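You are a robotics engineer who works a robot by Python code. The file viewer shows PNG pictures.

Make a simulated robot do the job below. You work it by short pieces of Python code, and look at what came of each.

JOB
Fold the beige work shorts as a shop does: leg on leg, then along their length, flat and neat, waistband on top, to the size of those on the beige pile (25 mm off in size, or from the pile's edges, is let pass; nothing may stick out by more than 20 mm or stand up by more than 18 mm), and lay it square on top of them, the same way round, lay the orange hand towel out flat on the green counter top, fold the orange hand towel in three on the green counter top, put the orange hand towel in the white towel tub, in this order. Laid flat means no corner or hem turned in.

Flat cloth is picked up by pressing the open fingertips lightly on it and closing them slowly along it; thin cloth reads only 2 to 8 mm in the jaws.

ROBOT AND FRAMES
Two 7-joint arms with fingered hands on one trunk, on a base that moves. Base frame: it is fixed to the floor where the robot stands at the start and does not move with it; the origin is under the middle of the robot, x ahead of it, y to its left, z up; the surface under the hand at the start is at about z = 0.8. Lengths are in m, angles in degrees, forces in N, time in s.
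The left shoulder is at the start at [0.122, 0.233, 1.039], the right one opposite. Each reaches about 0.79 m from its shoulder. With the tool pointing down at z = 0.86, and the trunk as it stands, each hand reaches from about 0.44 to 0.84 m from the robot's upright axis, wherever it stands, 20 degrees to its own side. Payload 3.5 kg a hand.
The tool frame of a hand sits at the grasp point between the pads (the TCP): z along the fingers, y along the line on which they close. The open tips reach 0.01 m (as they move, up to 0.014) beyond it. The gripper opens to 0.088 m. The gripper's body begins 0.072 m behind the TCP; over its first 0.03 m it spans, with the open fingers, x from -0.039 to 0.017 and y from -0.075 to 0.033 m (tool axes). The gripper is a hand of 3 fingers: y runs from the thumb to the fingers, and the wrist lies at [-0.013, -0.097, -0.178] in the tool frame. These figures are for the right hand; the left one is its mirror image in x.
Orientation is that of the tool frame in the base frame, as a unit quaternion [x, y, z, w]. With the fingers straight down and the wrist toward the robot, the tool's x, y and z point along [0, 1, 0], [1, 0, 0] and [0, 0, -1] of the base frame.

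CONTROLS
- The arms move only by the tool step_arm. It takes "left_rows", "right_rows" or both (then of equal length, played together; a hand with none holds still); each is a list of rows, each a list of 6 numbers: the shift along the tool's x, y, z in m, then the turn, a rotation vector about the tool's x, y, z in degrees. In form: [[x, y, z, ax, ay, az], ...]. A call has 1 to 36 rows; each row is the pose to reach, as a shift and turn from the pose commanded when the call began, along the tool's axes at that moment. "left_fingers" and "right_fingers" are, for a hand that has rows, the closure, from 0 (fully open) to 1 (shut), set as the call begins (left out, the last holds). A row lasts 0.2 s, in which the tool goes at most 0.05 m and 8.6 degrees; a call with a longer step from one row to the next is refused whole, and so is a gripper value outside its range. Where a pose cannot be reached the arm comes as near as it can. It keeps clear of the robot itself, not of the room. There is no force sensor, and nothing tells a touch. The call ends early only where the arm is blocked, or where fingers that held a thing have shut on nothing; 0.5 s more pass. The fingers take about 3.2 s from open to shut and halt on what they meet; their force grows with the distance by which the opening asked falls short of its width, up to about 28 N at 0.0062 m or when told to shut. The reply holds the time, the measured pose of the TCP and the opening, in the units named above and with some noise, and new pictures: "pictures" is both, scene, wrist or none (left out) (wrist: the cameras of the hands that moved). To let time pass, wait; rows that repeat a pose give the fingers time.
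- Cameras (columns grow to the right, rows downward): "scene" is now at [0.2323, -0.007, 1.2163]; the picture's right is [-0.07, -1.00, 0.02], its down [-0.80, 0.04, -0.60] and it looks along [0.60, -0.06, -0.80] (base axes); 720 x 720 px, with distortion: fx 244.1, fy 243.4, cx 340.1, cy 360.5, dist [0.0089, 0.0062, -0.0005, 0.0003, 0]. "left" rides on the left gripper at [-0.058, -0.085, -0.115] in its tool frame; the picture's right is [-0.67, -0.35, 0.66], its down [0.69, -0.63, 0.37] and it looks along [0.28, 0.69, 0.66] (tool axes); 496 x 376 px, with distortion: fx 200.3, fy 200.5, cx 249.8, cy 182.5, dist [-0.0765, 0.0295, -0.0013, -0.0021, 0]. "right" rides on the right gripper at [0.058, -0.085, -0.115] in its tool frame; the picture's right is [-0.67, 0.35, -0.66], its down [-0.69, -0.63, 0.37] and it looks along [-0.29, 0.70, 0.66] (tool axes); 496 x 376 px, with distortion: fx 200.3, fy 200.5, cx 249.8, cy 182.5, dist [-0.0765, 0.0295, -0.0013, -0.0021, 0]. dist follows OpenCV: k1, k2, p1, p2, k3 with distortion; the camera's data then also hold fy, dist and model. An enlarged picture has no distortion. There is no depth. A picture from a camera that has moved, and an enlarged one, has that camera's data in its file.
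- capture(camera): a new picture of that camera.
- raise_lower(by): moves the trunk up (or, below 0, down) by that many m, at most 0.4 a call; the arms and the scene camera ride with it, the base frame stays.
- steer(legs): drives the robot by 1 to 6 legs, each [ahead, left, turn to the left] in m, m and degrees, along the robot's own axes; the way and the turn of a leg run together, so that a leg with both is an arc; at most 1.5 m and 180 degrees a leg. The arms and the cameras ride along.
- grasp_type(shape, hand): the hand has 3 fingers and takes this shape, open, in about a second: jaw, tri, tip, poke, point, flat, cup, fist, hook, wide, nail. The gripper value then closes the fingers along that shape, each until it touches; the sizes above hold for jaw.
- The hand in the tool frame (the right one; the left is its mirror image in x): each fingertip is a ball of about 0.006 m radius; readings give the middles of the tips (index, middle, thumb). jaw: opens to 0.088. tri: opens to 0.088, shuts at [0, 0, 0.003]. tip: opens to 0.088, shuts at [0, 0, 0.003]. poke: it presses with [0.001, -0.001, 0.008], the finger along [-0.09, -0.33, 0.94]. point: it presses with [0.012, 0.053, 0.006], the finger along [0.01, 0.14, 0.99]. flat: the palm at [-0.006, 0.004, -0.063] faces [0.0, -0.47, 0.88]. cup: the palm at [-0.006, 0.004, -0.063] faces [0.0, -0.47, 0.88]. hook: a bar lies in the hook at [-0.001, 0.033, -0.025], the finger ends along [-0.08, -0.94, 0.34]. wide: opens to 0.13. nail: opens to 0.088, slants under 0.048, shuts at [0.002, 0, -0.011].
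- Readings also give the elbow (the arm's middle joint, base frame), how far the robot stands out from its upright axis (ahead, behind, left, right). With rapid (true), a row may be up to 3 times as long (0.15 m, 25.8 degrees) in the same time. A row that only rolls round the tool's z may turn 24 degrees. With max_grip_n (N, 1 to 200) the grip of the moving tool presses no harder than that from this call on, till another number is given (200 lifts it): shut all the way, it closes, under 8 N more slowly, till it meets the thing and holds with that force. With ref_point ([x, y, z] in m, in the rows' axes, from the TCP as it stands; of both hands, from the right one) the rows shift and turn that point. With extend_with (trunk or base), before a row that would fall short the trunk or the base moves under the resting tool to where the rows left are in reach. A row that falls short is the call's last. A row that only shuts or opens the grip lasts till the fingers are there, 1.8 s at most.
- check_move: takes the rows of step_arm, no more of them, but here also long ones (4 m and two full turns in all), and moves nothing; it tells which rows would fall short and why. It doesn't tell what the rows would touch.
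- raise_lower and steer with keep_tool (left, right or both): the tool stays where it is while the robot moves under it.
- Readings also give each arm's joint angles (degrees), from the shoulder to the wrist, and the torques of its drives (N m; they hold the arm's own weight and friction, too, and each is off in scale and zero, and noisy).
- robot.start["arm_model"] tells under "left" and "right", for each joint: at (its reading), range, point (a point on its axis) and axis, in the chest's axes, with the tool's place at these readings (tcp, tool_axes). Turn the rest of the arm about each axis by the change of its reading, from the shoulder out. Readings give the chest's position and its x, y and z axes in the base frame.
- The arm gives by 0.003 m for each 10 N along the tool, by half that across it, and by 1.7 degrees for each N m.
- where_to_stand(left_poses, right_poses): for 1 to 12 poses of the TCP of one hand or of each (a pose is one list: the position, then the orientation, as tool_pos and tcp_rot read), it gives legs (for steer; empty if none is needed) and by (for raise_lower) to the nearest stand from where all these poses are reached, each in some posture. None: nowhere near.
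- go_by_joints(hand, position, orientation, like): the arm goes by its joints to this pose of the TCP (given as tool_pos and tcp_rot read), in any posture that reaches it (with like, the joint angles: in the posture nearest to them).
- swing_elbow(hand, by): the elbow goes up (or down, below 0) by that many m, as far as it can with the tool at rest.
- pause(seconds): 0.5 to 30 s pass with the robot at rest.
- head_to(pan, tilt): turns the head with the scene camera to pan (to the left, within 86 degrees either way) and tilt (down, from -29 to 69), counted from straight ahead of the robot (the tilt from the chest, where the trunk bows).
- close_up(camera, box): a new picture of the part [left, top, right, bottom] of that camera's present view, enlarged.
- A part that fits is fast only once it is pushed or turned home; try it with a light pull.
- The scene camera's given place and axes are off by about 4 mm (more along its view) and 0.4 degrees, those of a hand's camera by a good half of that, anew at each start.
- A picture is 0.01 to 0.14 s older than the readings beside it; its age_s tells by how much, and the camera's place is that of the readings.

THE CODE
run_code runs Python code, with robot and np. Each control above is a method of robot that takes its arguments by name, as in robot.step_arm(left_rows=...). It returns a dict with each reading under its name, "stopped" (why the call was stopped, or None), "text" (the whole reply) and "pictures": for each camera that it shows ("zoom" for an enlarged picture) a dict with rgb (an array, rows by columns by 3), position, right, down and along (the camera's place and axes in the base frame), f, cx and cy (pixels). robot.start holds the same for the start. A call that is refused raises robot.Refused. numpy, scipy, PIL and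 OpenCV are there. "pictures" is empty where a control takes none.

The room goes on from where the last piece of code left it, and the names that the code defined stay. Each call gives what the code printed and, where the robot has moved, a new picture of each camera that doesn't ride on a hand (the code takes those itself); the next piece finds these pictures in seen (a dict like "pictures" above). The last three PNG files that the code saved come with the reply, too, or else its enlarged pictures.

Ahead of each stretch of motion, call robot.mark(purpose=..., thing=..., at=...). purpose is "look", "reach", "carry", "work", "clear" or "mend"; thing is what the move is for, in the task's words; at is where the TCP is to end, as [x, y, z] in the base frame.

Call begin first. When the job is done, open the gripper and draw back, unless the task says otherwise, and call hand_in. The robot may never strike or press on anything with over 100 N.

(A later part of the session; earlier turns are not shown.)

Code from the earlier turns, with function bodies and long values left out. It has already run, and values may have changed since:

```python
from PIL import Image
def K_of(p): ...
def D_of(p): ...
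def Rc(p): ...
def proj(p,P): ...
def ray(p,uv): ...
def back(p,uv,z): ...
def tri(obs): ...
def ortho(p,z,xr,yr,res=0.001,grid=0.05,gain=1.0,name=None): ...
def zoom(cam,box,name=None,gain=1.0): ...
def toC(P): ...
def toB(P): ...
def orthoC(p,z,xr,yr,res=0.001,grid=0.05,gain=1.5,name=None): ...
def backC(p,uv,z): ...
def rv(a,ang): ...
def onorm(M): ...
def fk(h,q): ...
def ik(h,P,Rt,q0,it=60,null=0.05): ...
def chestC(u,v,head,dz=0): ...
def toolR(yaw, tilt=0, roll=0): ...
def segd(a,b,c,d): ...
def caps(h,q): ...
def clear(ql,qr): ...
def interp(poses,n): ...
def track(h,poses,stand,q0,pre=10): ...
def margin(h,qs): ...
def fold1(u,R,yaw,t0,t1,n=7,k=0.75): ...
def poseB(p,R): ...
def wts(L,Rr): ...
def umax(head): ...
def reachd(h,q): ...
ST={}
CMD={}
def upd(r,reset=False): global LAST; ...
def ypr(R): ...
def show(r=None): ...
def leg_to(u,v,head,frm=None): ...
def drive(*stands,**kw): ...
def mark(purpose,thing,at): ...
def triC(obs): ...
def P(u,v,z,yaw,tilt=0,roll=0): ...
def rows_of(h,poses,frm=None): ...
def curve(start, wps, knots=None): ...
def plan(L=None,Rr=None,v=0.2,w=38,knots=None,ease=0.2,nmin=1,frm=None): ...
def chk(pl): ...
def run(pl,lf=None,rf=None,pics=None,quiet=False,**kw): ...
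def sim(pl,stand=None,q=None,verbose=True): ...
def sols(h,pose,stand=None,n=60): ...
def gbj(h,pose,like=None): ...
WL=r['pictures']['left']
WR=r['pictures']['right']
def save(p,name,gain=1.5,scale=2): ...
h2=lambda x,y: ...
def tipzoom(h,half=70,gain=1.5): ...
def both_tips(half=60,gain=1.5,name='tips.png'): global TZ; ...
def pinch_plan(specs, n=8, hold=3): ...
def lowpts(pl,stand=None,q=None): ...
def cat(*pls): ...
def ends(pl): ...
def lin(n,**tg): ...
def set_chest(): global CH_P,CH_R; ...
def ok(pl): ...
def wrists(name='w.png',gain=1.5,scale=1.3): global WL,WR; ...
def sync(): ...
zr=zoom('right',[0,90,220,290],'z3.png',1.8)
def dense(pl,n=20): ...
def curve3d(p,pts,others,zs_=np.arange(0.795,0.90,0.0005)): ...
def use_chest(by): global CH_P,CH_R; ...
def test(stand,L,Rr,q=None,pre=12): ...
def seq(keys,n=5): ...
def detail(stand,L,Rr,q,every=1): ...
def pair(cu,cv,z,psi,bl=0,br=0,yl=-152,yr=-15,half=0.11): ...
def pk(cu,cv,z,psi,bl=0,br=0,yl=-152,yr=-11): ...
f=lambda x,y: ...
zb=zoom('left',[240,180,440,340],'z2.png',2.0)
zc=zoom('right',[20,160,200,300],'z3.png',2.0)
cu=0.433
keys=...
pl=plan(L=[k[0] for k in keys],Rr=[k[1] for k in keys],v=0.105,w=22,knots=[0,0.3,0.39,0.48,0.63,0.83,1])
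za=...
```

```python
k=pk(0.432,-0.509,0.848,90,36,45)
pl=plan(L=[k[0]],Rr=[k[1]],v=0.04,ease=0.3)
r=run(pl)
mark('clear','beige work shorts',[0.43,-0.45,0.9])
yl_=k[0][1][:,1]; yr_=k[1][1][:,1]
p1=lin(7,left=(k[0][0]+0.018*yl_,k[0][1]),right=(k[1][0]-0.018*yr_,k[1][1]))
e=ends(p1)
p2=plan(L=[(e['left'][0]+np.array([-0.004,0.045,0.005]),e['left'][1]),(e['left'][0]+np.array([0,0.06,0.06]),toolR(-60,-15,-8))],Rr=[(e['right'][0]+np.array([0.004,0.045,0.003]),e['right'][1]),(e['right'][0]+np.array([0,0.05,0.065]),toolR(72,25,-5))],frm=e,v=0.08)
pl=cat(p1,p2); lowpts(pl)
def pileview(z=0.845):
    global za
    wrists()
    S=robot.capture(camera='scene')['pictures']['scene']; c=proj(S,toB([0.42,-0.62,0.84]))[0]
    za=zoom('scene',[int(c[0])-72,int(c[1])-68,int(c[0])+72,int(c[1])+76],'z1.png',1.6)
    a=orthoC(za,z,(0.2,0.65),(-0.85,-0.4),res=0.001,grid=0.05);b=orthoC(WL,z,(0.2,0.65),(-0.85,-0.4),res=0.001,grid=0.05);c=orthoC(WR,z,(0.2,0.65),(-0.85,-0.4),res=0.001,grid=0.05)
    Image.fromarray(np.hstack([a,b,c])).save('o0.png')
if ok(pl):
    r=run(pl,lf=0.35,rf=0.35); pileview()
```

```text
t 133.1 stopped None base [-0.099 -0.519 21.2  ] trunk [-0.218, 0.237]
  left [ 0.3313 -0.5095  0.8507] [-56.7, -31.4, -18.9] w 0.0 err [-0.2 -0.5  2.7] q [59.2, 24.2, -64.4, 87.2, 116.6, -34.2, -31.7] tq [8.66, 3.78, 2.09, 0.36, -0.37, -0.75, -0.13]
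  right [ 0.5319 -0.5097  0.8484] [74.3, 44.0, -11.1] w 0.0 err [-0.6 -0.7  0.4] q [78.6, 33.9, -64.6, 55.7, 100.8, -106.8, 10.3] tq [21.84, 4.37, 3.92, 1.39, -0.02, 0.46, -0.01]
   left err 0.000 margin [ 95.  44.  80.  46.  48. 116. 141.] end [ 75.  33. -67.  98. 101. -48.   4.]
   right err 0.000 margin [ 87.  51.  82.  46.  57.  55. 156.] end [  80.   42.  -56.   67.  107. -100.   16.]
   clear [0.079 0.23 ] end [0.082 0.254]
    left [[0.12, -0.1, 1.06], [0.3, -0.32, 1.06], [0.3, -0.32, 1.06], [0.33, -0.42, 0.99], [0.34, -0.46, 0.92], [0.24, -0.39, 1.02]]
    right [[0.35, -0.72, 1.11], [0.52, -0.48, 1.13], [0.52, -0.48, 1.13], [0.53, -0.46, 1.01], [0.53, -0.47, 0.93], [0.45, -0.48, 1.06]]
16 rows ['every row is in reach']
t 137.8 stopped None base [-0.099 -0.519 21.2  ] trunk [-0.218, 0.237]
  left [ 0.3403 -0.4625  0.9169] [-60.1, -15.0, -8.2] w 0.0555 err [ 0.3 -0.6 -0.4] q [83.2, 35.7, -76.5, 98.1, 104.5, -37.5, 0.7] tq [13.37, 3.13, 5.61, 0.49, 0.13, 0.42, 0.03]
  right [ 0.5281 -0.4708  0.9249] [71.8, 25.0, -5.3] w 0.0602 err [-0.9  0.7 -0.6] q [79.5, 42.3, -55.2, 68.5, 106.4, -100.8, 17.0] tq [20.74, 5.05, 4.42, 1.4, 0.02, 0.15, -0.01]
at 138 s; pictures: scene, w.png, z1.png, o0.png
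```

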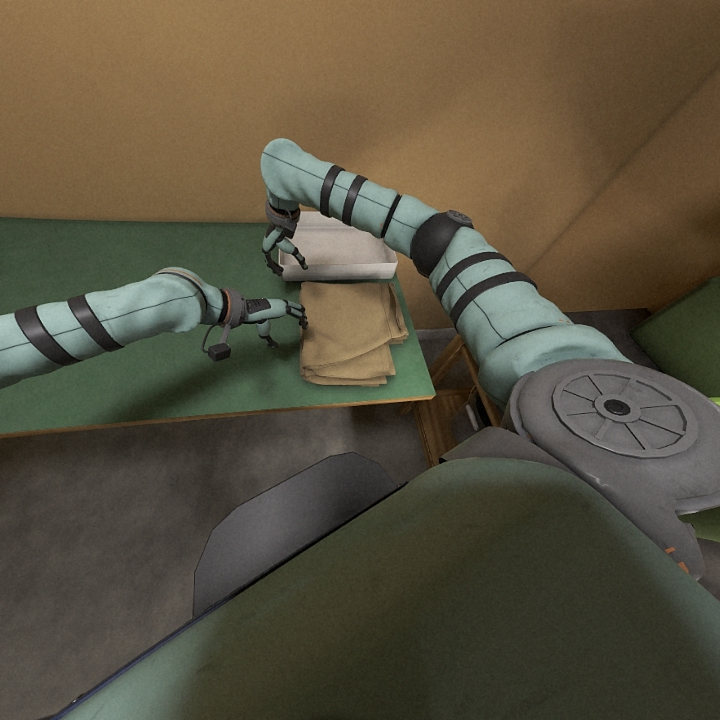

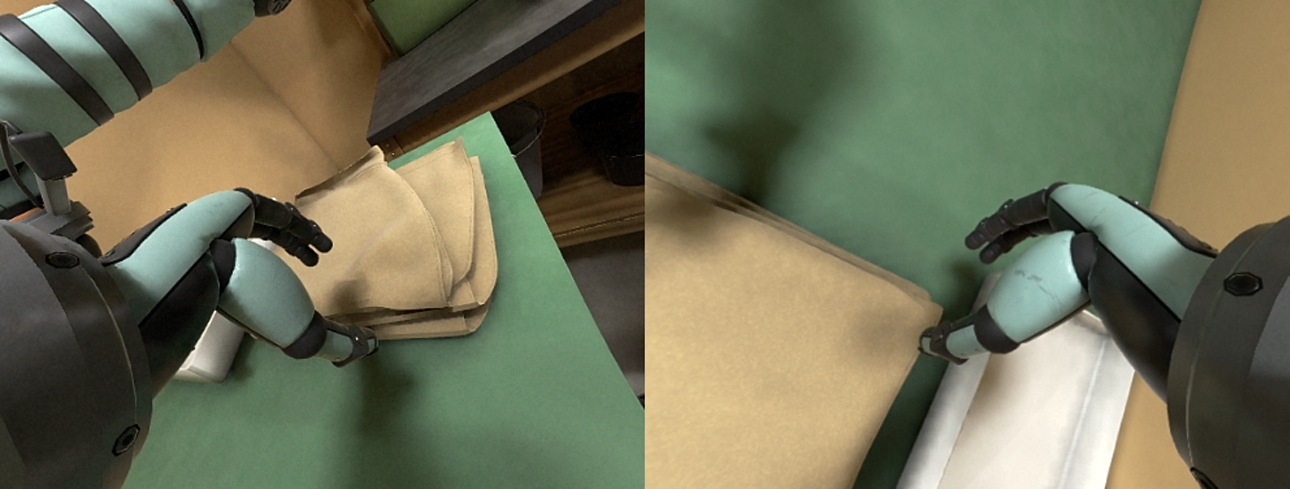

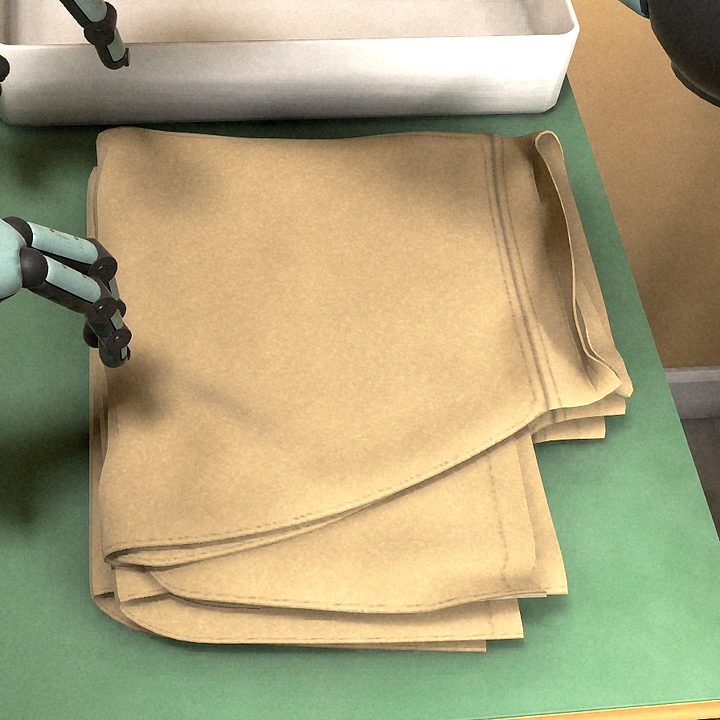

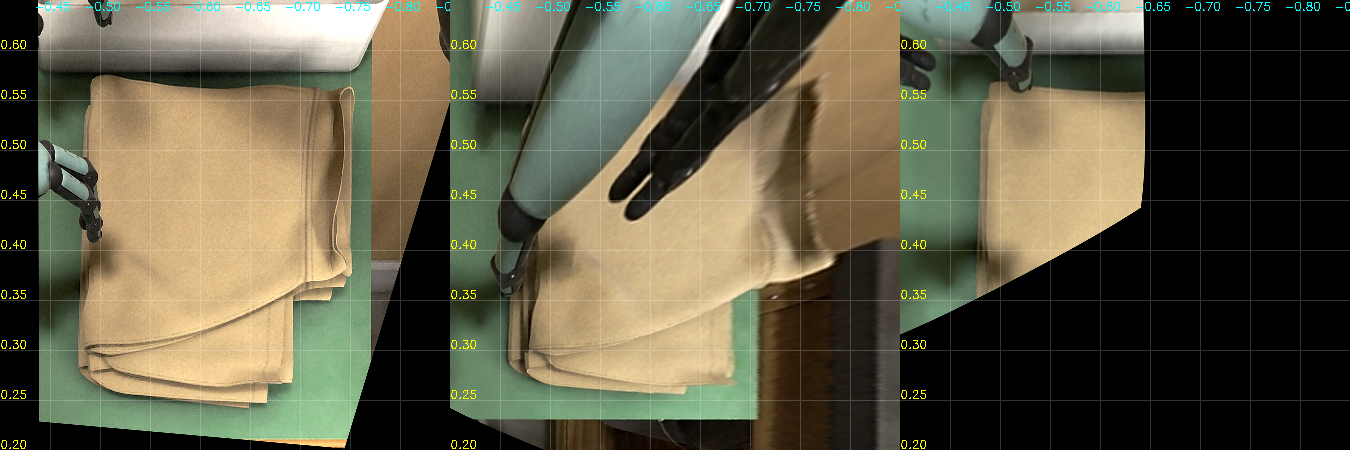

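```python
zb=zoom('left',[215,90,395,270],'z2.png',2.0)
S=robot.capture(camera='scene')['pictures']['scene']
zs=zoom('scene',[360,275,430,355],'z1.png',1.8)
zl=zoom('left',[215,95,315,170],'z3.png',2.0)
```

```text
at 138 s; pictures: z2.png, z1.png, z3.png
```

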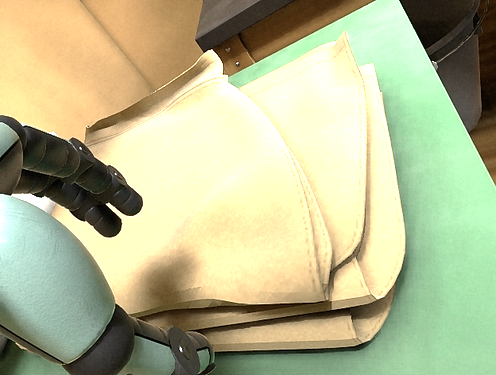

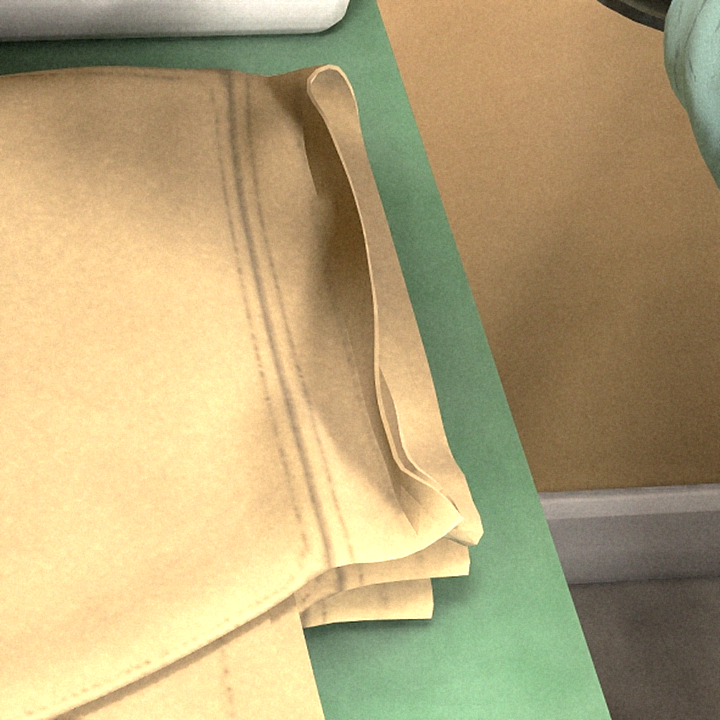

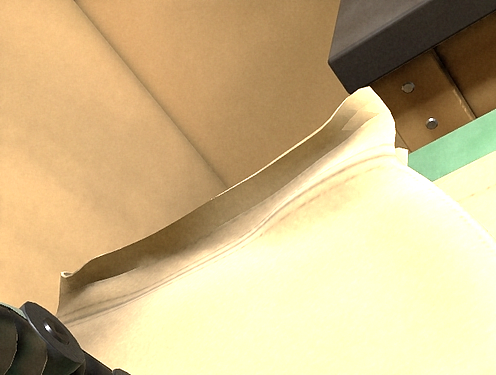

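```python
es=[(310,85),(325,120),(350,170),(370,260),(376,350),(385,420),(400,467),(430,487),(462,520)]
el=[(62,275),(75,274),(90,260),(150,235),(215,198),(270,163),(325,125),(345,98),(368,88)]
print(curve3d(zs,es,[(zl,el)],np.arange(0.81,0.92,0.0005)))
print('seam',curve3d(zs,[(238,110),(245,200),(265,310),(298,430),(322,520)],[(zl,[(70,322),(130,297),(190,265),(245,238),(290,200),(340,172),(390,153)])],np.arange(0.81,0.92,0.0005)))
print('fold near corner',triC([(za,(105,556)),(zb,(325,302))]))
print('hem corner',triC([(za,(567,594)),(zb,(345,32))]))
print('low band corner',triC([(zs,(480,543)),(zl,(407,150))]))
```

```text
[[ 0.5402 -0.734   0.8585  0.368 ]
 [ 0.526  -0.7359  0.8575  0.3175]
 [ 0.5092 -0.7412  0.853   1.3023]
 [ 0.4729 -0.7391  0.8525  0.1242]
 [ 0.435  -0.7308  0.8565  1.0781]
 [ 0.4064 -0.7255  0.8605  0.9045]
 [ 0.3879 -0.7246  0.863   1.4048]
 [ 0.3792 -0.7303  0.865   0.2069]
 [ 0.3706 -0.7384  0.861   0.5734]]
seam [[ 0.5445 -0.7149  0.845   2.5021]
 [ 0.506  -0.7093  0.845   1.2808]
 [ 0.4604 -0.7056  0.8465  0.3132]
 [ 0.4118 -0.7039  0.851   0.6002]
 [ 0.3795 -0.7034  0.852   0.2555]]
fold near corner (array([ 0.3051, -0.4837,  0.8363]), [[-1.3, 4.6], [-5.0, -1.8]])
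hem corner (array([ 0.2673, -0.6918,  0.8414]), [[-0.4, 2.9], [-2.0, -0.1]])
low band corner (array([ 0.3834, -0.7597,  0.8221]), [[0.4, 18.2], [-12.6, -0.6]])
at 138 s; pictures: none, as the robot has not moved
```

```python
mark('work','beige work shorts',[0.45,-0.77,0.847])
p1=plan(Rr=[P(0.48,-0.60,0.90,25,8),P(0.452,-0.675,0.862,0,0),P(0.452,-0.70,0.8485,0,0)],knots=[0,0.6,0.88,1],v=0.16,w=36)
p2=plan(Rr=[P(0.452,-0.745,0.8455,0,0),P(0.452,-0.768,0.842,0,0)],frm=ends(p1),v=0.04,knots=[0,0.66,1])
p3=plan(Rr=[P(0.452,-0.782,0.86,0,0),P(0.452,-0.775,0.91,0,0)],frm=ends(p2),v=0.1,knots=[0,0.35,1])
pl=cat(p1,p2,p3); lowpts(pl)
if ok(pl):
    r=run(p1,rf=0.0); 
    r=run(cat(p2,p3)); 
    def bandview():
        global zs,zl,zr
        wrists()
        zs=zoom('scene',[360,275,430,355],'z1.png',1.8)
        c=proj(WL,toB([0.46,-0.73,0.85]))[0]; zl=zoom('left',[int(c[0])-50,int(c[1])-38,int(c[0])+50,int(c[1])+38],'z3.png',1.6)
    bandview()
```

```text
right err 0.000 margin [91. 37. 92. 18. 57. 63. 64.] end [ 31. 110. -45. 126.  66. -53.  94.]
   clear [0.078 0.253] end [0.228 0.253]
    right [[0.18, -0.97, 1.23], [0.35, -0.79, 1.09], [0.35, -0.79, 1.09], [0.43, -0.78, 0.99], [0.45, -0.78, 0.91], [0.36, -0.72, 1.03]]
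31 rows ['every row is in reach']
t 141.3 stopped None base [-0.099 -0.519 21.2  ] trunk [-0.218, 0.237]
  left [ 0.3401 -0.4627  0.9168] [-60.1, -14.8, -8.1] w 0.0555 err [ 0.2 -0.9 -0.5] q [83.1, 35.7, -76.4, 97.8, 104.8, -37.6, 0.4] tq [13.58, 3.15, 5.74, 0.58, 0.18, 0.41, 0.02]
  right [ 0.4511 -0.6994  0.8488] [0.1, 0.1, 0.1] w 0.0819 err [-0.9  0.6  0.3] q [37.3, 87.3, -49.4, 124.3, 58.1, -74.8, 105.9] tq [9.31, 8.6, 3.94, 0.57, -0.12, -0.36, -0.07]
t 144.4 stopped stopped in row 11 (right hand): the arm was blocked; the commanded pose is now the measured one base [-0.1   -0.519 21.2  ] trunk [-0.218, 0.236]
  left [ 0.3388 -0.4655  0.9177] [-60.2, -14.9, -7.9] w 0.0555 err [-1.2 -3.7  0.4] q [83.1, 35.6, -76.4, 97.8, 104.7, -37.6, 0.5] tq [12.9, 3.45, 5.8, 0.76, 0.3, 0.3, 0.01]
  right [ 0.4512 -0.7508  0.8409] [-0.1, -0.1, 0.1] w 0.0796 err [ -0.8  24.2 -69.1] q [30.8, 94.7, -48.8, 122.4, 53.5, -61.5, 101.6] tq [7.28, 8.93, 3.62, 0.97, 0.01, 0.88, -0.04]
STOPPED : [50.0, -30.0]
trunk travel left (down, up): [-0.218, 0.236]
robot x, y, heading: [-0.2271, -0.4771, 6.6]
stands out: [0.5, 0.26, 0.36, 0.61]
chest position: [-0.215, -0.4766, 1.1409]
chest axes: [[0.9827, 0.11, -0.149], [-0.1109, 0.9938, 0.0023], [0.1483, 0.0143, 0.9888]]
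head pan, tilt: [-27.9, 52.0]
stopped in row 11 (right hand): the arm was blocked; the commanded pose is now the measured one
at 145 s; pictures: scene, w.png, z1.png, z3.png
```

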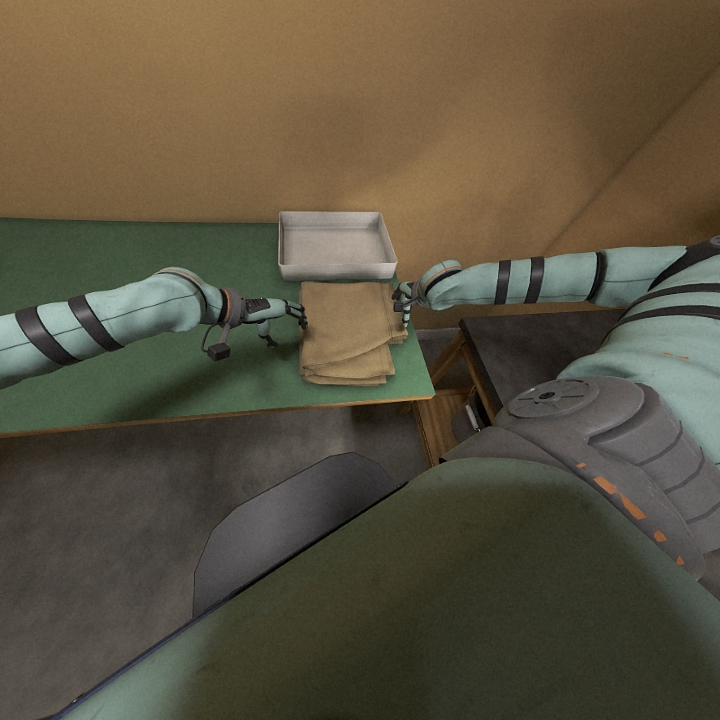

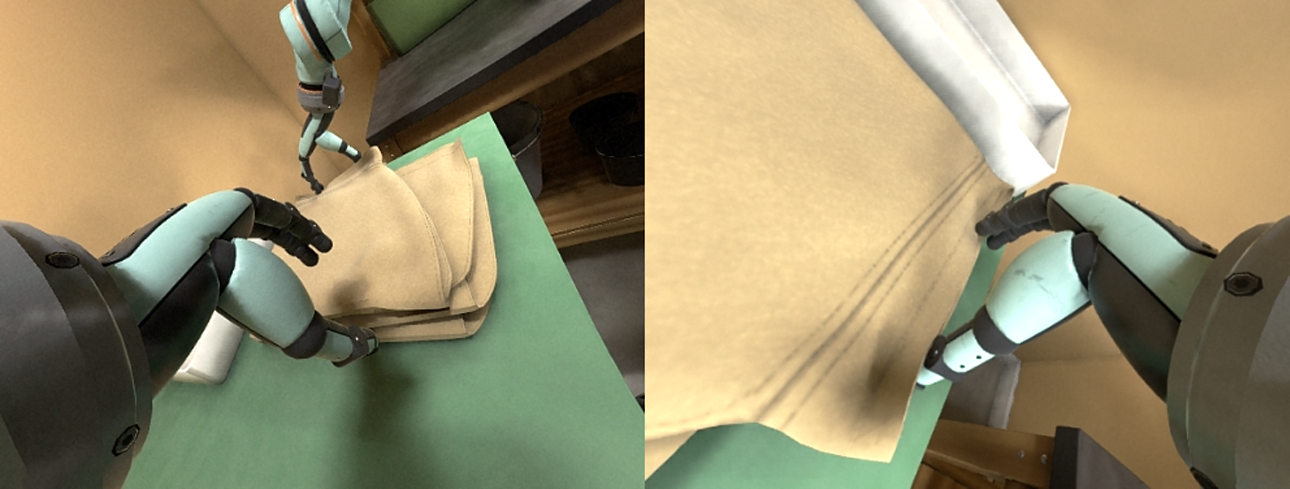

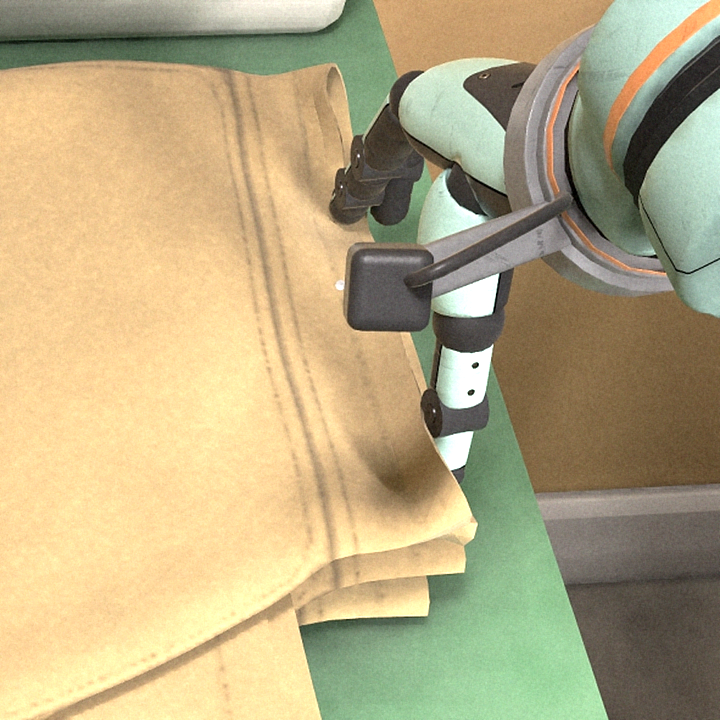

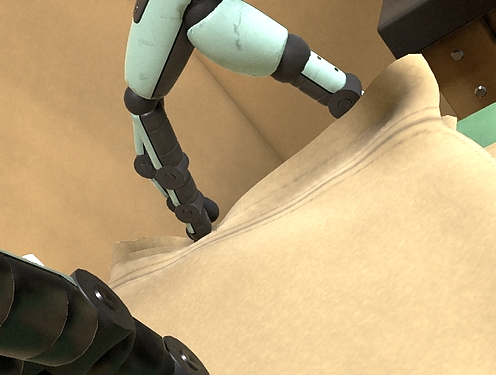

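```python
print(toC(LAST['right_elbow']))
sync()
mark('look','right elbow',ST['right'][0])
r=upd(robot.head_to(pan=-80,tilt=20)); save(r['pictures']['scene'],'s.png',1.6,1); S12=r['pictures']['scene']
print(proj(S12,LAST['right_elbow']))
```

```text
[ 0.2068 -0.9723  1.152 ]
[[344.3875 389.2504]]
at 147 s; pictures: scene, s.png
```

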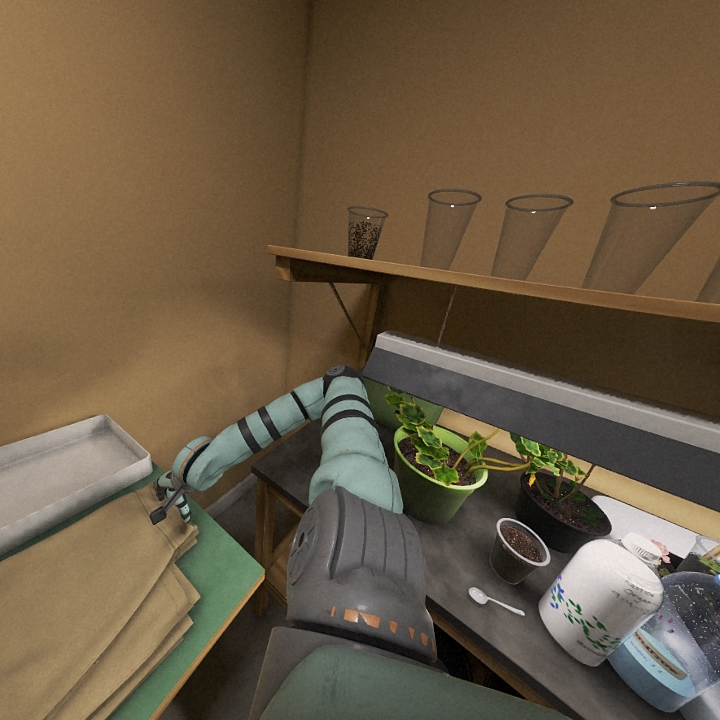

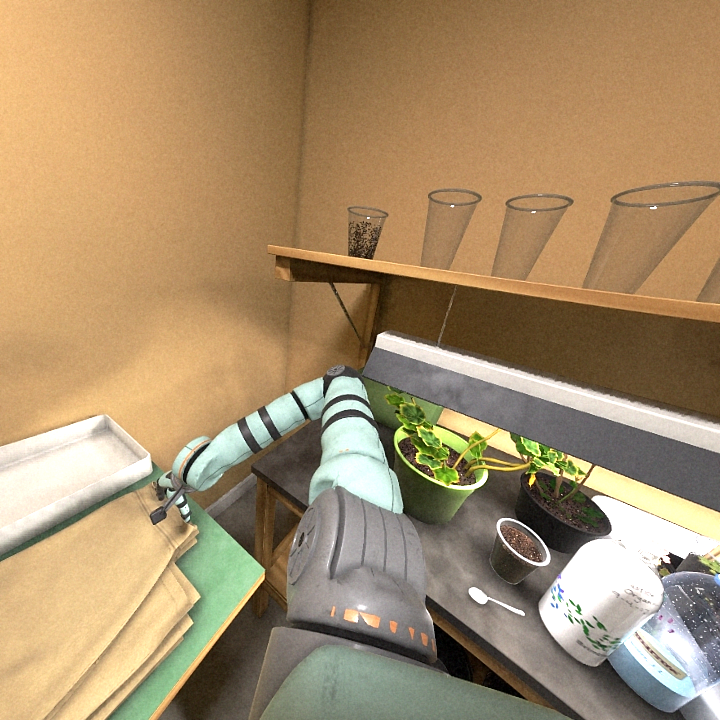

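```python
mark('mend','right elbow',ST['right'][0])
pR=ST['right']
s,q=test((-0.12,-0.40,10,0),[P(0.33,-0.42,0.917,-70,-15,-8)],[pR],q={'left':ST['qleft'],'right':ST['qright']}); print(s)
r=drive((-0.12,-0.40,10),keep_tool='right'); print(toC(r['right_elbow']))
S13=r['pictures']['scene']; save(S13,'s.png',1.6,1)
print('hood corner',triC([(S12,(362,375)),(S13,(362,375))]))
```

```text
eL0.000 m44(j4) eR0.000 m39(j4) c0.23,0.25 elb[ 0.19 -0.02  1.08][ 0.13 -0.9   1.13]
t 150.4 stopped None base [-0.124 -0.401  9.9  ] trunk [-0.218, 0.236]
  left [ 0.3212 -0.433   0.917 ] [-71.4, -14.9, -8.2] w 0.0555 err [0. 0. 0.] q [83.1, 35.6, -76.4, 97.8, 104.8, -37.6, 0.4] tq [13.7, 4.06, 5.65, 0.6, 0.23, 0.35, -0.01]
  right [ 0.4526 -0.7495  0.8431] [0.1, -0.5, -0.1] w 0.0798 err [0. 0. 0.] q [39.0, 87.9, -50.4, 103.1, 65.0, -48.5, 68.0] tq [5.85, 9.57, 2.21, 0.04, 0.09, -0.94, -0.12]
[ 0.1192 -0.8938  1.128 ]
hood corner (array([-0.0135, -0.4966,  1.3987]), [[-10362.0, -10375.0], [62.3, -387.2]])
at 151 s; pictures: scene, s.png
```

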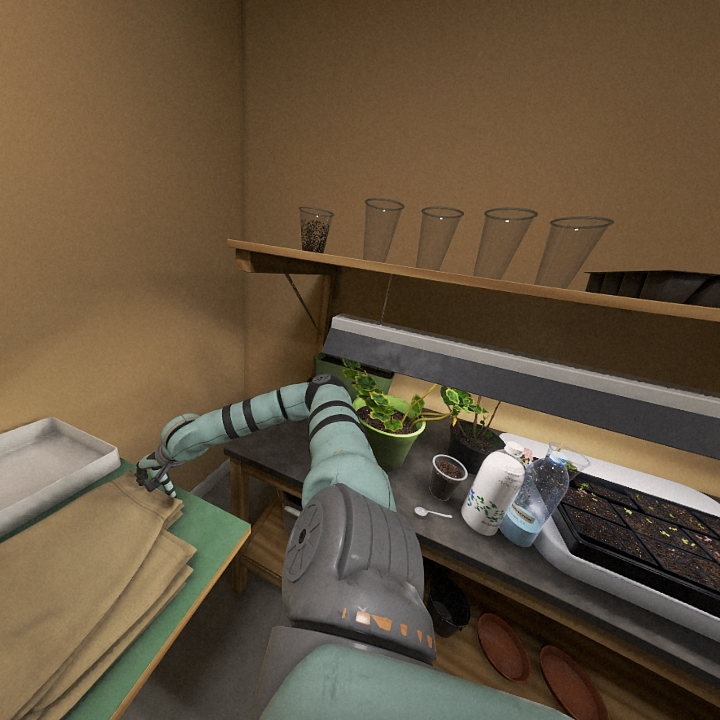

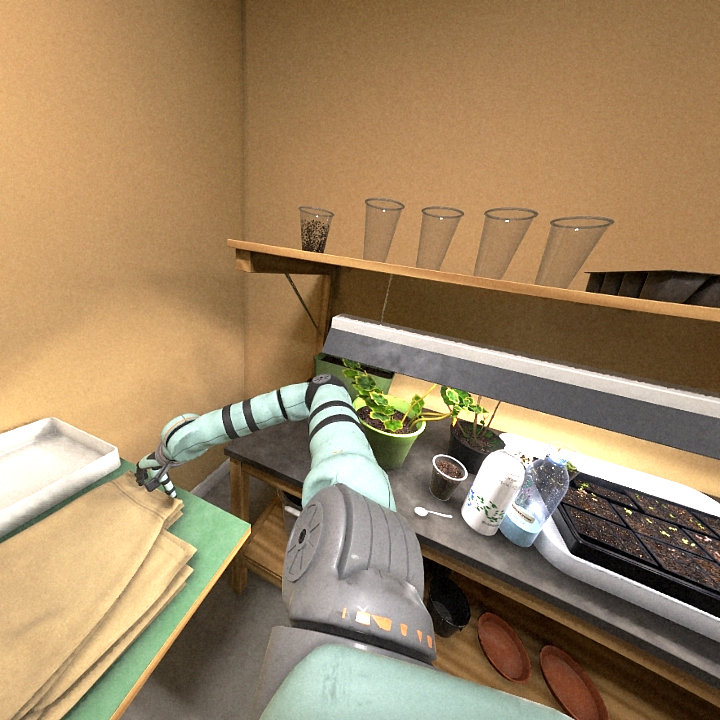

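```python
print('hood low corner',triC([(S12,(361,374)),(S13,(321,351))]))
print('hood top corner',triC([(S12,(378,336)),(S13,(333,318))]))
print('shelf corner',triC([(S12,(268,246)),(S13,(228,239))]))
print('leaf tip',triC([(S12,(388,400)),(S13,(344,372))]))
print('bench corner',triC([(S12,(252,466)),(S13,(224,448))]))
r=upd(robot.head_to(pan=-38,tilt=48))
wrists()
S=r['pictures']['scene']; c=proj(S,toB([0.46,-0.72,0.84]))[0]
zs=zoom('scene',[int(c[0])-42,int(c[1])-42,int(c[0])+42,int(c[1])+42],'z1.png',1.7)
```

```text
hood low corner (array([ 0.1935, -1.0088,  1.18  ]), [[0.0, 0.0], [-0.0, -0.0]])
hood top corner (array([ 0.1827, -1.0315,  1.2625]), [[0.1, 0.0], [-0.1, -0.0]])
shelf corner (array([ 0.4425, -0.9763,  1.3984]), [[0.0, -0.6], [0.0, 0.5]])
leaf tip (array([ 0.1374, -1.0536,  1.1221]), [[-0.4, -0.0], [0.3, -0.0]])
bench corner (array([ 0.4493, -0.9528,  0.8054]), [[-0.1, -0.1], [0.2, 0.1]])
at 155 s; pictures: scene, w.png, z1.png
```

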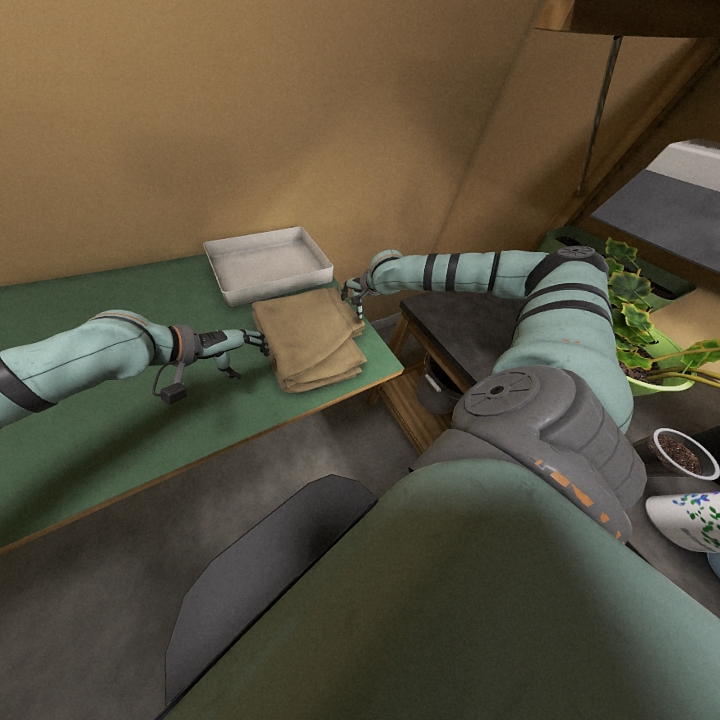

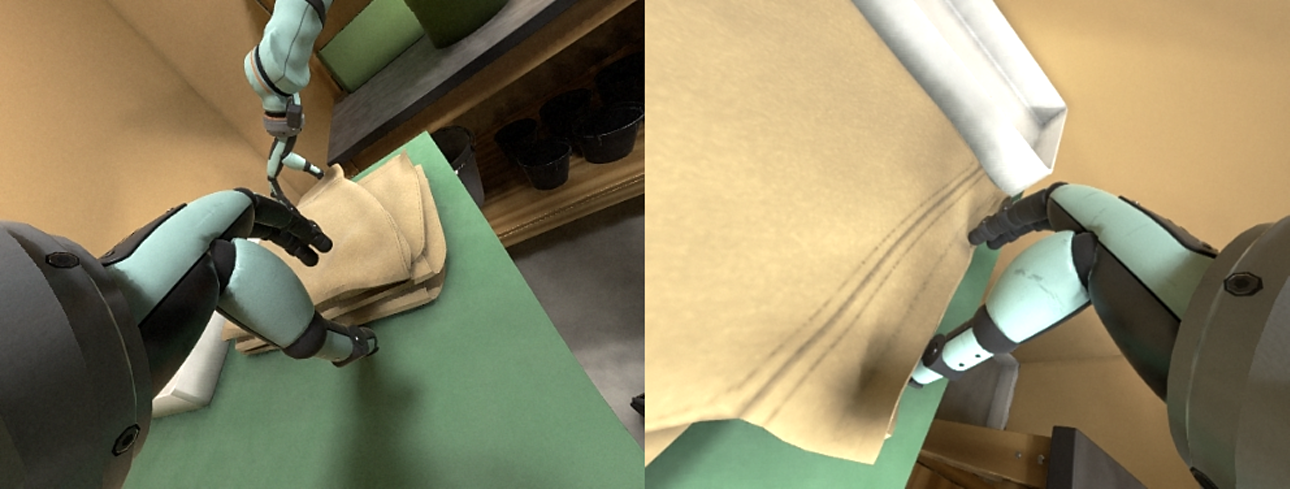

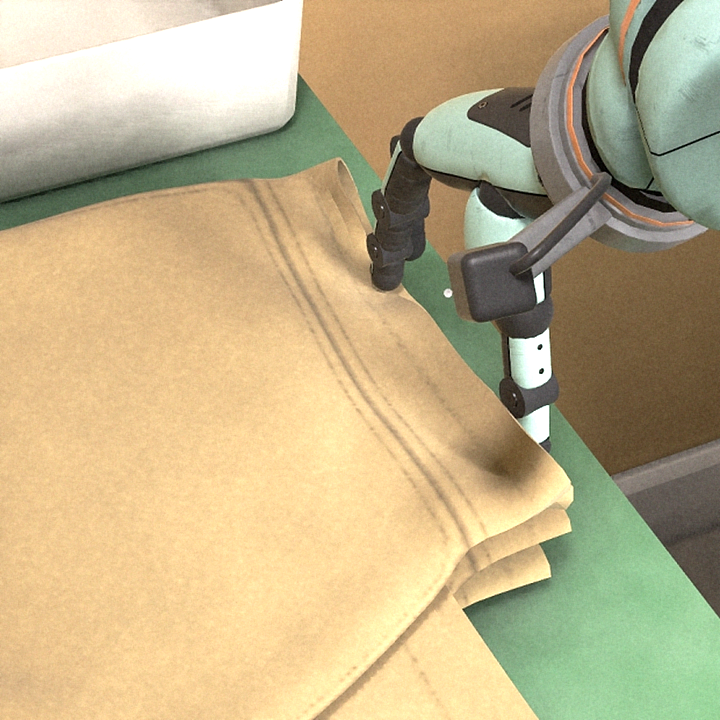

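```python
mark('clear','beige work shorts',[0.47,-0.75,0.9])
pl=plan(Rr=[P(0.453,-0.768,0.85,2),P(0.46,-0.765,0.885,8),P(0.465,-0.74,0.905,12)],v=0.08)
lowpts(pl)
def bandview():
    global zs,zl,zr
    wrists(); S=robot.capture(camera='scene')['pictures']['scene']; c=proj(S,toB([0.46,-0.72,0.84]))[0]
    zs=zoom('scene',[int(c[0])-42,int(c[1])-42,int(c[0])+42,int(c[1])+42],'z1.png',1.7)
    c=proj(WL,toB([0.46,-0.73,0.85]))[0]; zl=zoom('left',[int(c[0])-48,int(c[1])-36,int(c[0])+48,int(c[1])+36],'z3.png',1.5)
if ok(pl):
    r=run(pl); print(toC(r['right_elbow'])); bandview()
```

```text
right err 0.000 margin [105.  54.  96.  41.  77. 116. 106.] end [ 46.  92. -50. 101.  87. -48.  42.]
   clear [0.22  0.254] end [0.241 0.254]
    right [[0.12, -0.89, 1.16], [0.37, -0.77, 1.09], [0.37, -0.77, 1.09], [0.44, -0.75, 0.99], [0.46, -0.74, 0.91], [0.37, -0.7, 1.02]]
8 rows ['every row is in reach']
t 157.4 stopped None base [-0.124 -0.401  9.9  ] trunk [-0.218, 0.236]
  left [ 0.3215 -0.4333  0.9168] [-71.4, -14.9, -8.2] w 0.0555 err [ 0.3 -0.2 -0.2] q [83.1, 35.7, -76.4, 97.9, 104.8, -37.6, 0.5] tq [13.4, 3.02, 5.73, 1.09, 0.17, 0.35, -0.02]
  right [ 0.465  -0.7404  0.9052] [11.8, 0.1, -0.1] w 0.0813 err [ 0.  -0.4  0.2] q [45.9, 92.2, -49.3, 101.6, 86.0, -48.3, 43.2] tq [10.95, 9.94, 5.04, -0.03, -0.06, 0.47, -0.01]
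[ 0.1192 -0.8938  1.158 ]
at 159 s; pictures: scene, w.png, z1.png, z3.png
```

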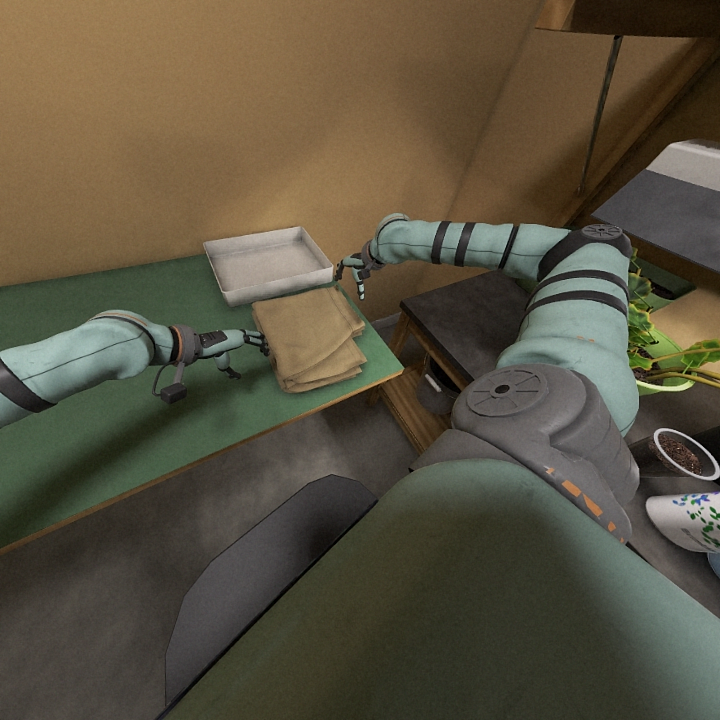

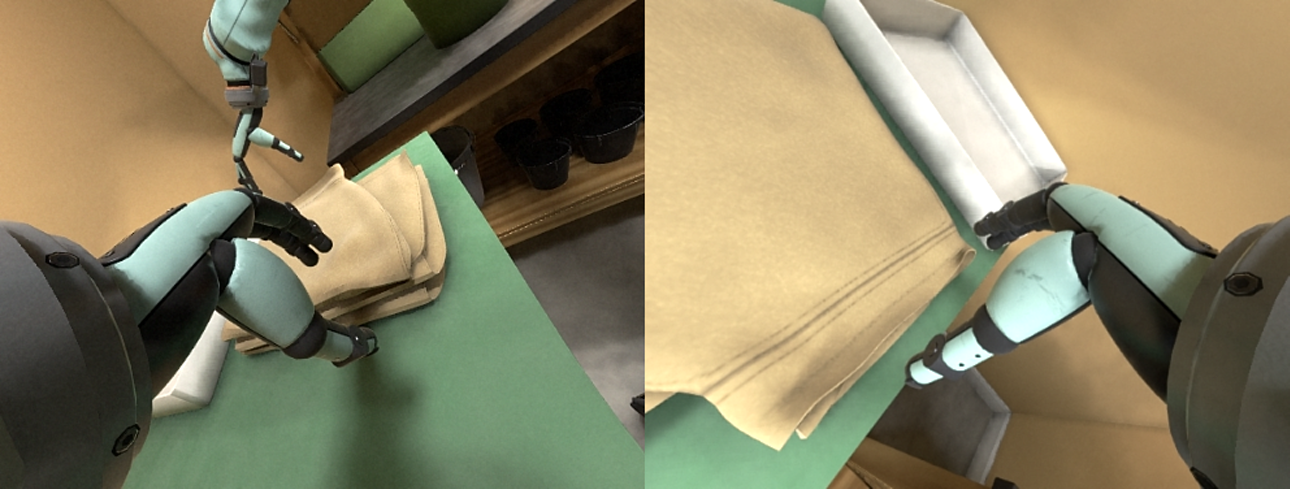

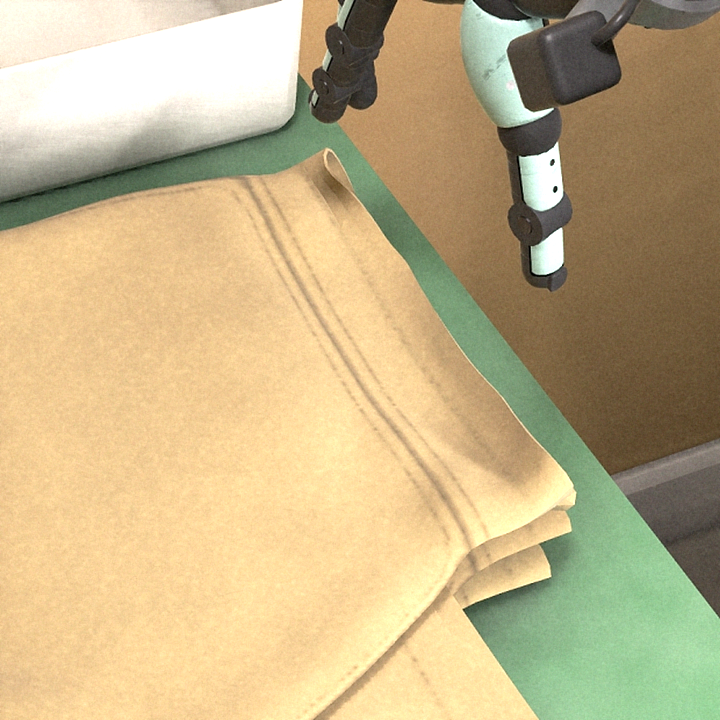

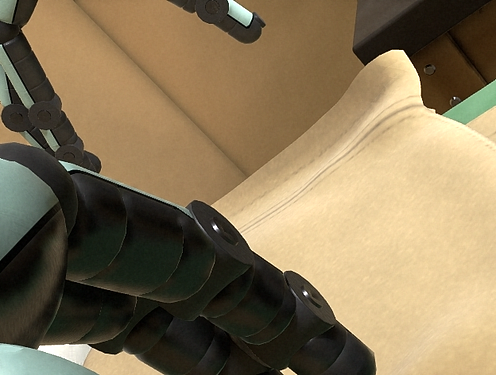

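```python
zr=zoom('right',[20,160,280,356],'z2.png',1.4)
es=[(455,340),(490,385),(510,410),(525,430),(555,463),(571,483)]
el=[(215,200),(250,175),(300,140),(335,105),(365,65),(390,50),(405,52)]
print(curve3d(zs,es,[(zl,el)],np.arange(0.81,0.92,0.0005)))
```

```text
[[ 0.4499 -0.7479  0.8495  1.1289]
 [ 0.4252 -0.7472  0.851   0.2431]
 [ 0.4095 -0.7452  0.8545  0.9433]
 [ 0.3961 -0.7422  0.859   0.2356]
 [ 0.3769 -0.7413  0.8625  0.2696]
 [ 0.3701 -0.7438  0.859   0.2981]]
at 161 s; pictures: z2.png
```

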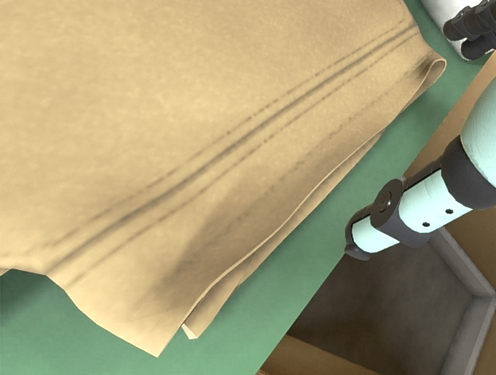

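```python
mark('work','beige work shorts',[0.43,-0.74,0.843])
def pat(u,frm,yaw=0):
    p1=plan(Rr=[P(u,-0.70,0.875,yaw),P(u,-0.70,0.849,yaw)],frm=frm,v=0.12,knots=[0,0.65,1])
    p2=plan(Rr=[P(u,-0.728,0.846,yaw),P(u,-0.739,0.8415,yaw)],frm=ends(p1),v=0.035,knots=[0,0.7,1])
    p2={'right':p2['right']+[p2['right'][-1]]*2}
    p3=plan(Rr=[P(u,-0.742,0.885,yaw)],frm=ends(p2),v=0.1)
    return cat(p1,p2),p3
a,b=pat(0.43,CMD); c,d=pat(0.498,ends(b))
pl=cat(a,b,c,d); lowpts(pl)
if ok(pl):
    r=run(a); print(toC(r['right_elbow']))
    if not r['stopped']: r=run(cat(b,c)); print(toC(r['right_elbow']))
    if not r['stopped']:
        r=run(plan(Rr=[P(0.497,-0.742,0.875,0),P(0.48,-0.72,0.915,10)],v=0.1)); bandview(); zr=zoom('right',[20,150,290,356],'z2.png',1.4)
```

```text
right err 0.000 margin [104.  51.  96.  30.  81. 102.  91.] end [ 48.  84. -49.  95.  77. -57.  59.]
   clear [0.166 0.254] end [0.23  0.254]
    right [[0.15, -0.88, 1.13], [0.4, -0.76, 1.07], [0.4, -0.76, 1.07], [0.47, -0.75, 0.97], [0.49, -0.74, 0.89], [0.41, -0.68, 1.0]]
37 rows ['every row is in reach']
t 164.9 stopped None base [-0.124 -0.401  9.9  ] trunk [-0.218, 0.236]
  left [ 0.3208 -0.4325  0.9171] [-71.4, -15.0, -8.0] w 0.0555 err [-0.4  0.5  0.1] q [83.1, 35.6, -76.4, 97.7, 104.9, -37.7, 0.3] tq [13.42, 3.07, 5.84, 0.55, 0.23, 0.36, -0.1]
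  right [ 0.4295 -0.7379  0.8441] [0.3, -0.1, 0.1] w 0.0783 err [-0.5  1.1  2.6] q [37.4, 90.3, -50.7, 109.0, 62.0, -49.4, 73.9] tq [6.46, 10.2, 2.29, -1.18, -0.09, -0.96, -0.14]
[ 0.1109 -0.898   1.137 ]
t 169.3 stopped None base [-0.124 -0.401  9.9  ] trunk [-0.218, 0.236]
  left [ 0.3211 -0.4328  0.917 ] [-71.4, -15.0, -8.0] w 0.0555 err [-0.1  0.2  0. ] q [83.1, 35.6, -76.4, 97.8, 104.8, -37.6, 0.5] tq [13.39, 3.68, 5.86, 0.82, 0.16, 0.35, -0.01]
  right [ 0.4982 -0.7379  0.8435] [0.1, 0.1, 0.1] w 0.0783 err [0.2 1.1 2. ] q [46.6, 80.0, -52.1, 92.2, 70.9, -52.2, 60.5] tq [8.61, 10.09, 2.94, -0.34, -0.15, -0.86, -0.21]
[ 0.1519 -0.8729  1.106 ]
t 171.8 stopped None base [-0.124 -0.401  9.9  ] trunk [-0.218, 0.236]
  left [ 0.3216 -0.4332  0.9169] [-71.4, -14.9, -8.2] w 0.0555 err [ 0.4 -0.2 -0.1] q [83.1, 35.7, -76.4, 98.0, 104.7, -37.6, 0.5] tq [13.01, 3.21, 5.35, 0.64, 0.16, 0.36, 0.05]
  right [ 0.4804 -0.7193  0.9154] [10.0, 0.1, -0.1] w 0.0813 err [0.4 0.7 0.4] q [50.1, 88.2, -49.2, 100.6, 84.6, -55.1, 49.3] tq [12.6, 9.29, 5.23, 0.13, -0.16, 0.27, 0.03]
at 174 s; pictures: scene, z1.png, z3.png, z2.png
```

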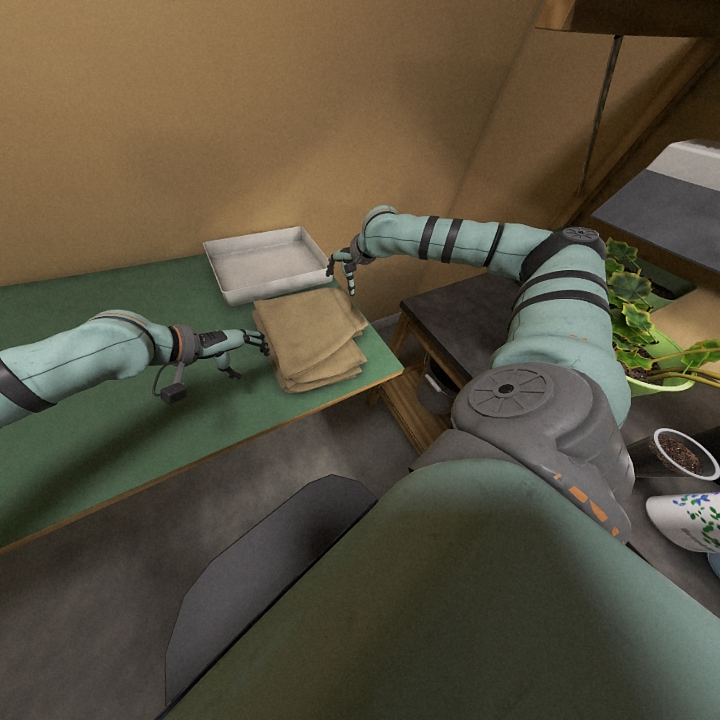

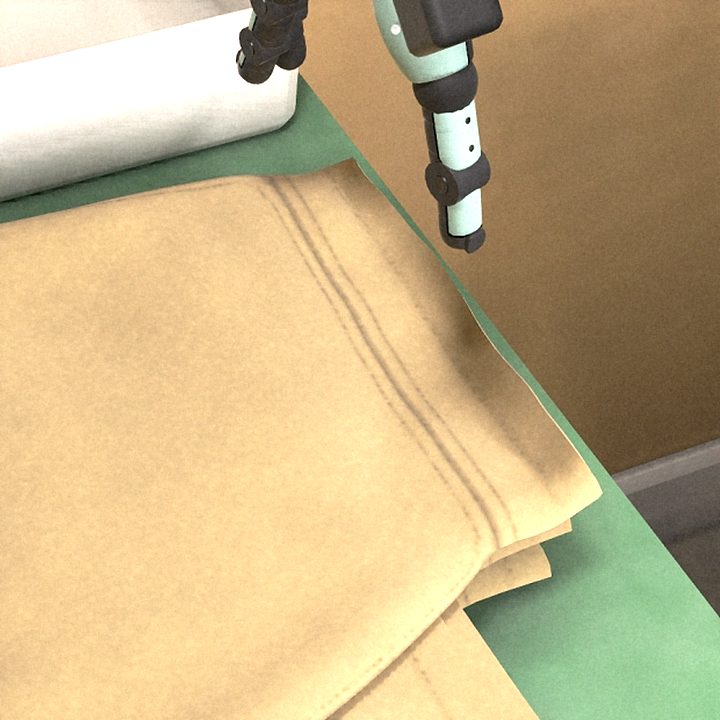

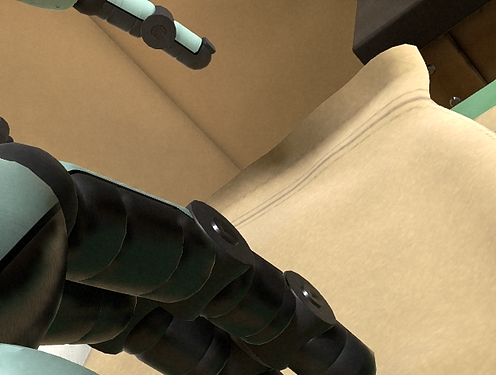

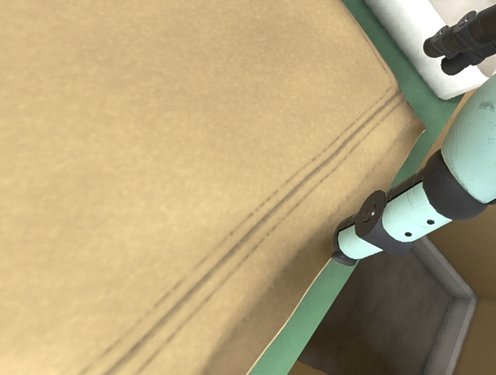

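```python
es=[(353,159),(400,212),(440,260),(470,310),(495,350),(540,400),(575,450),(600,490)]
el=[(215,195),(245,170),(290,135),(335,100),(365,65),(390,48),(415,46)]
er=[(424,129),(405,165),(330,258),(305,295),(280,333),(248,374)]
Zs_=np.arange(0.81,0.92,0.0005)
print('left+scene',curve3d(zs,es[2:],[(zl,el)],Zs_))
print('far corner',triC([(zs,(353,159)),(zr,(424,129))]))
print('near corner',triC([(zs,(601,492)),(zl,(417,47))]))
print('seam',curve3d(zs,[(340,300),(385,380),(440,450),(485,520)],[(zl,[(240,224),(300,178),(350,138),(390,110),(425,97)])],Zs_))
print('seam far',triC([(zs,(272,179)),(zr,(401,95))]))
pileview()
```

```text
left+scene [[ 0.4929 -0.7669  0.8435  0.8556]
 [ 0.4617 -0.7606  0.8485  0.7665]
 [ 0.4394 -0.7573  0.8505  0.1654]
 [ 0.412  -0.7586  0.8515  0.9663]
 [ 0.3823 -0.7527  0.8585  0.4132]
 [ 0.3678 -0.7544  0.8535  0.3486]]
far corner (array([ 0.5413, -0.7567,  0.8542]), [[0.7, 0.4], [0.0, -0.4]])
near corner (array([ 0.3666, -0.7549,  0.8518]), [[1.2, 3.8], [-2.9, 0.1]])
seam [[ 0.4821 -0.7205  0.8495 26.3565]
 [ 0.4455 -0.7187  0.8455  0.8314]
 [ 0.4079 -0.7185  0.848   1.2796]
 [ 0.3746 -0.7162  0.849   0.7921]]
seam far (array([ 0.5539, -0.7312,  0.8433]), [[0.6, 0.6], [0.2, -0.4]])
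at 177 s; pictures: w.png, z1.png, o0.png
```

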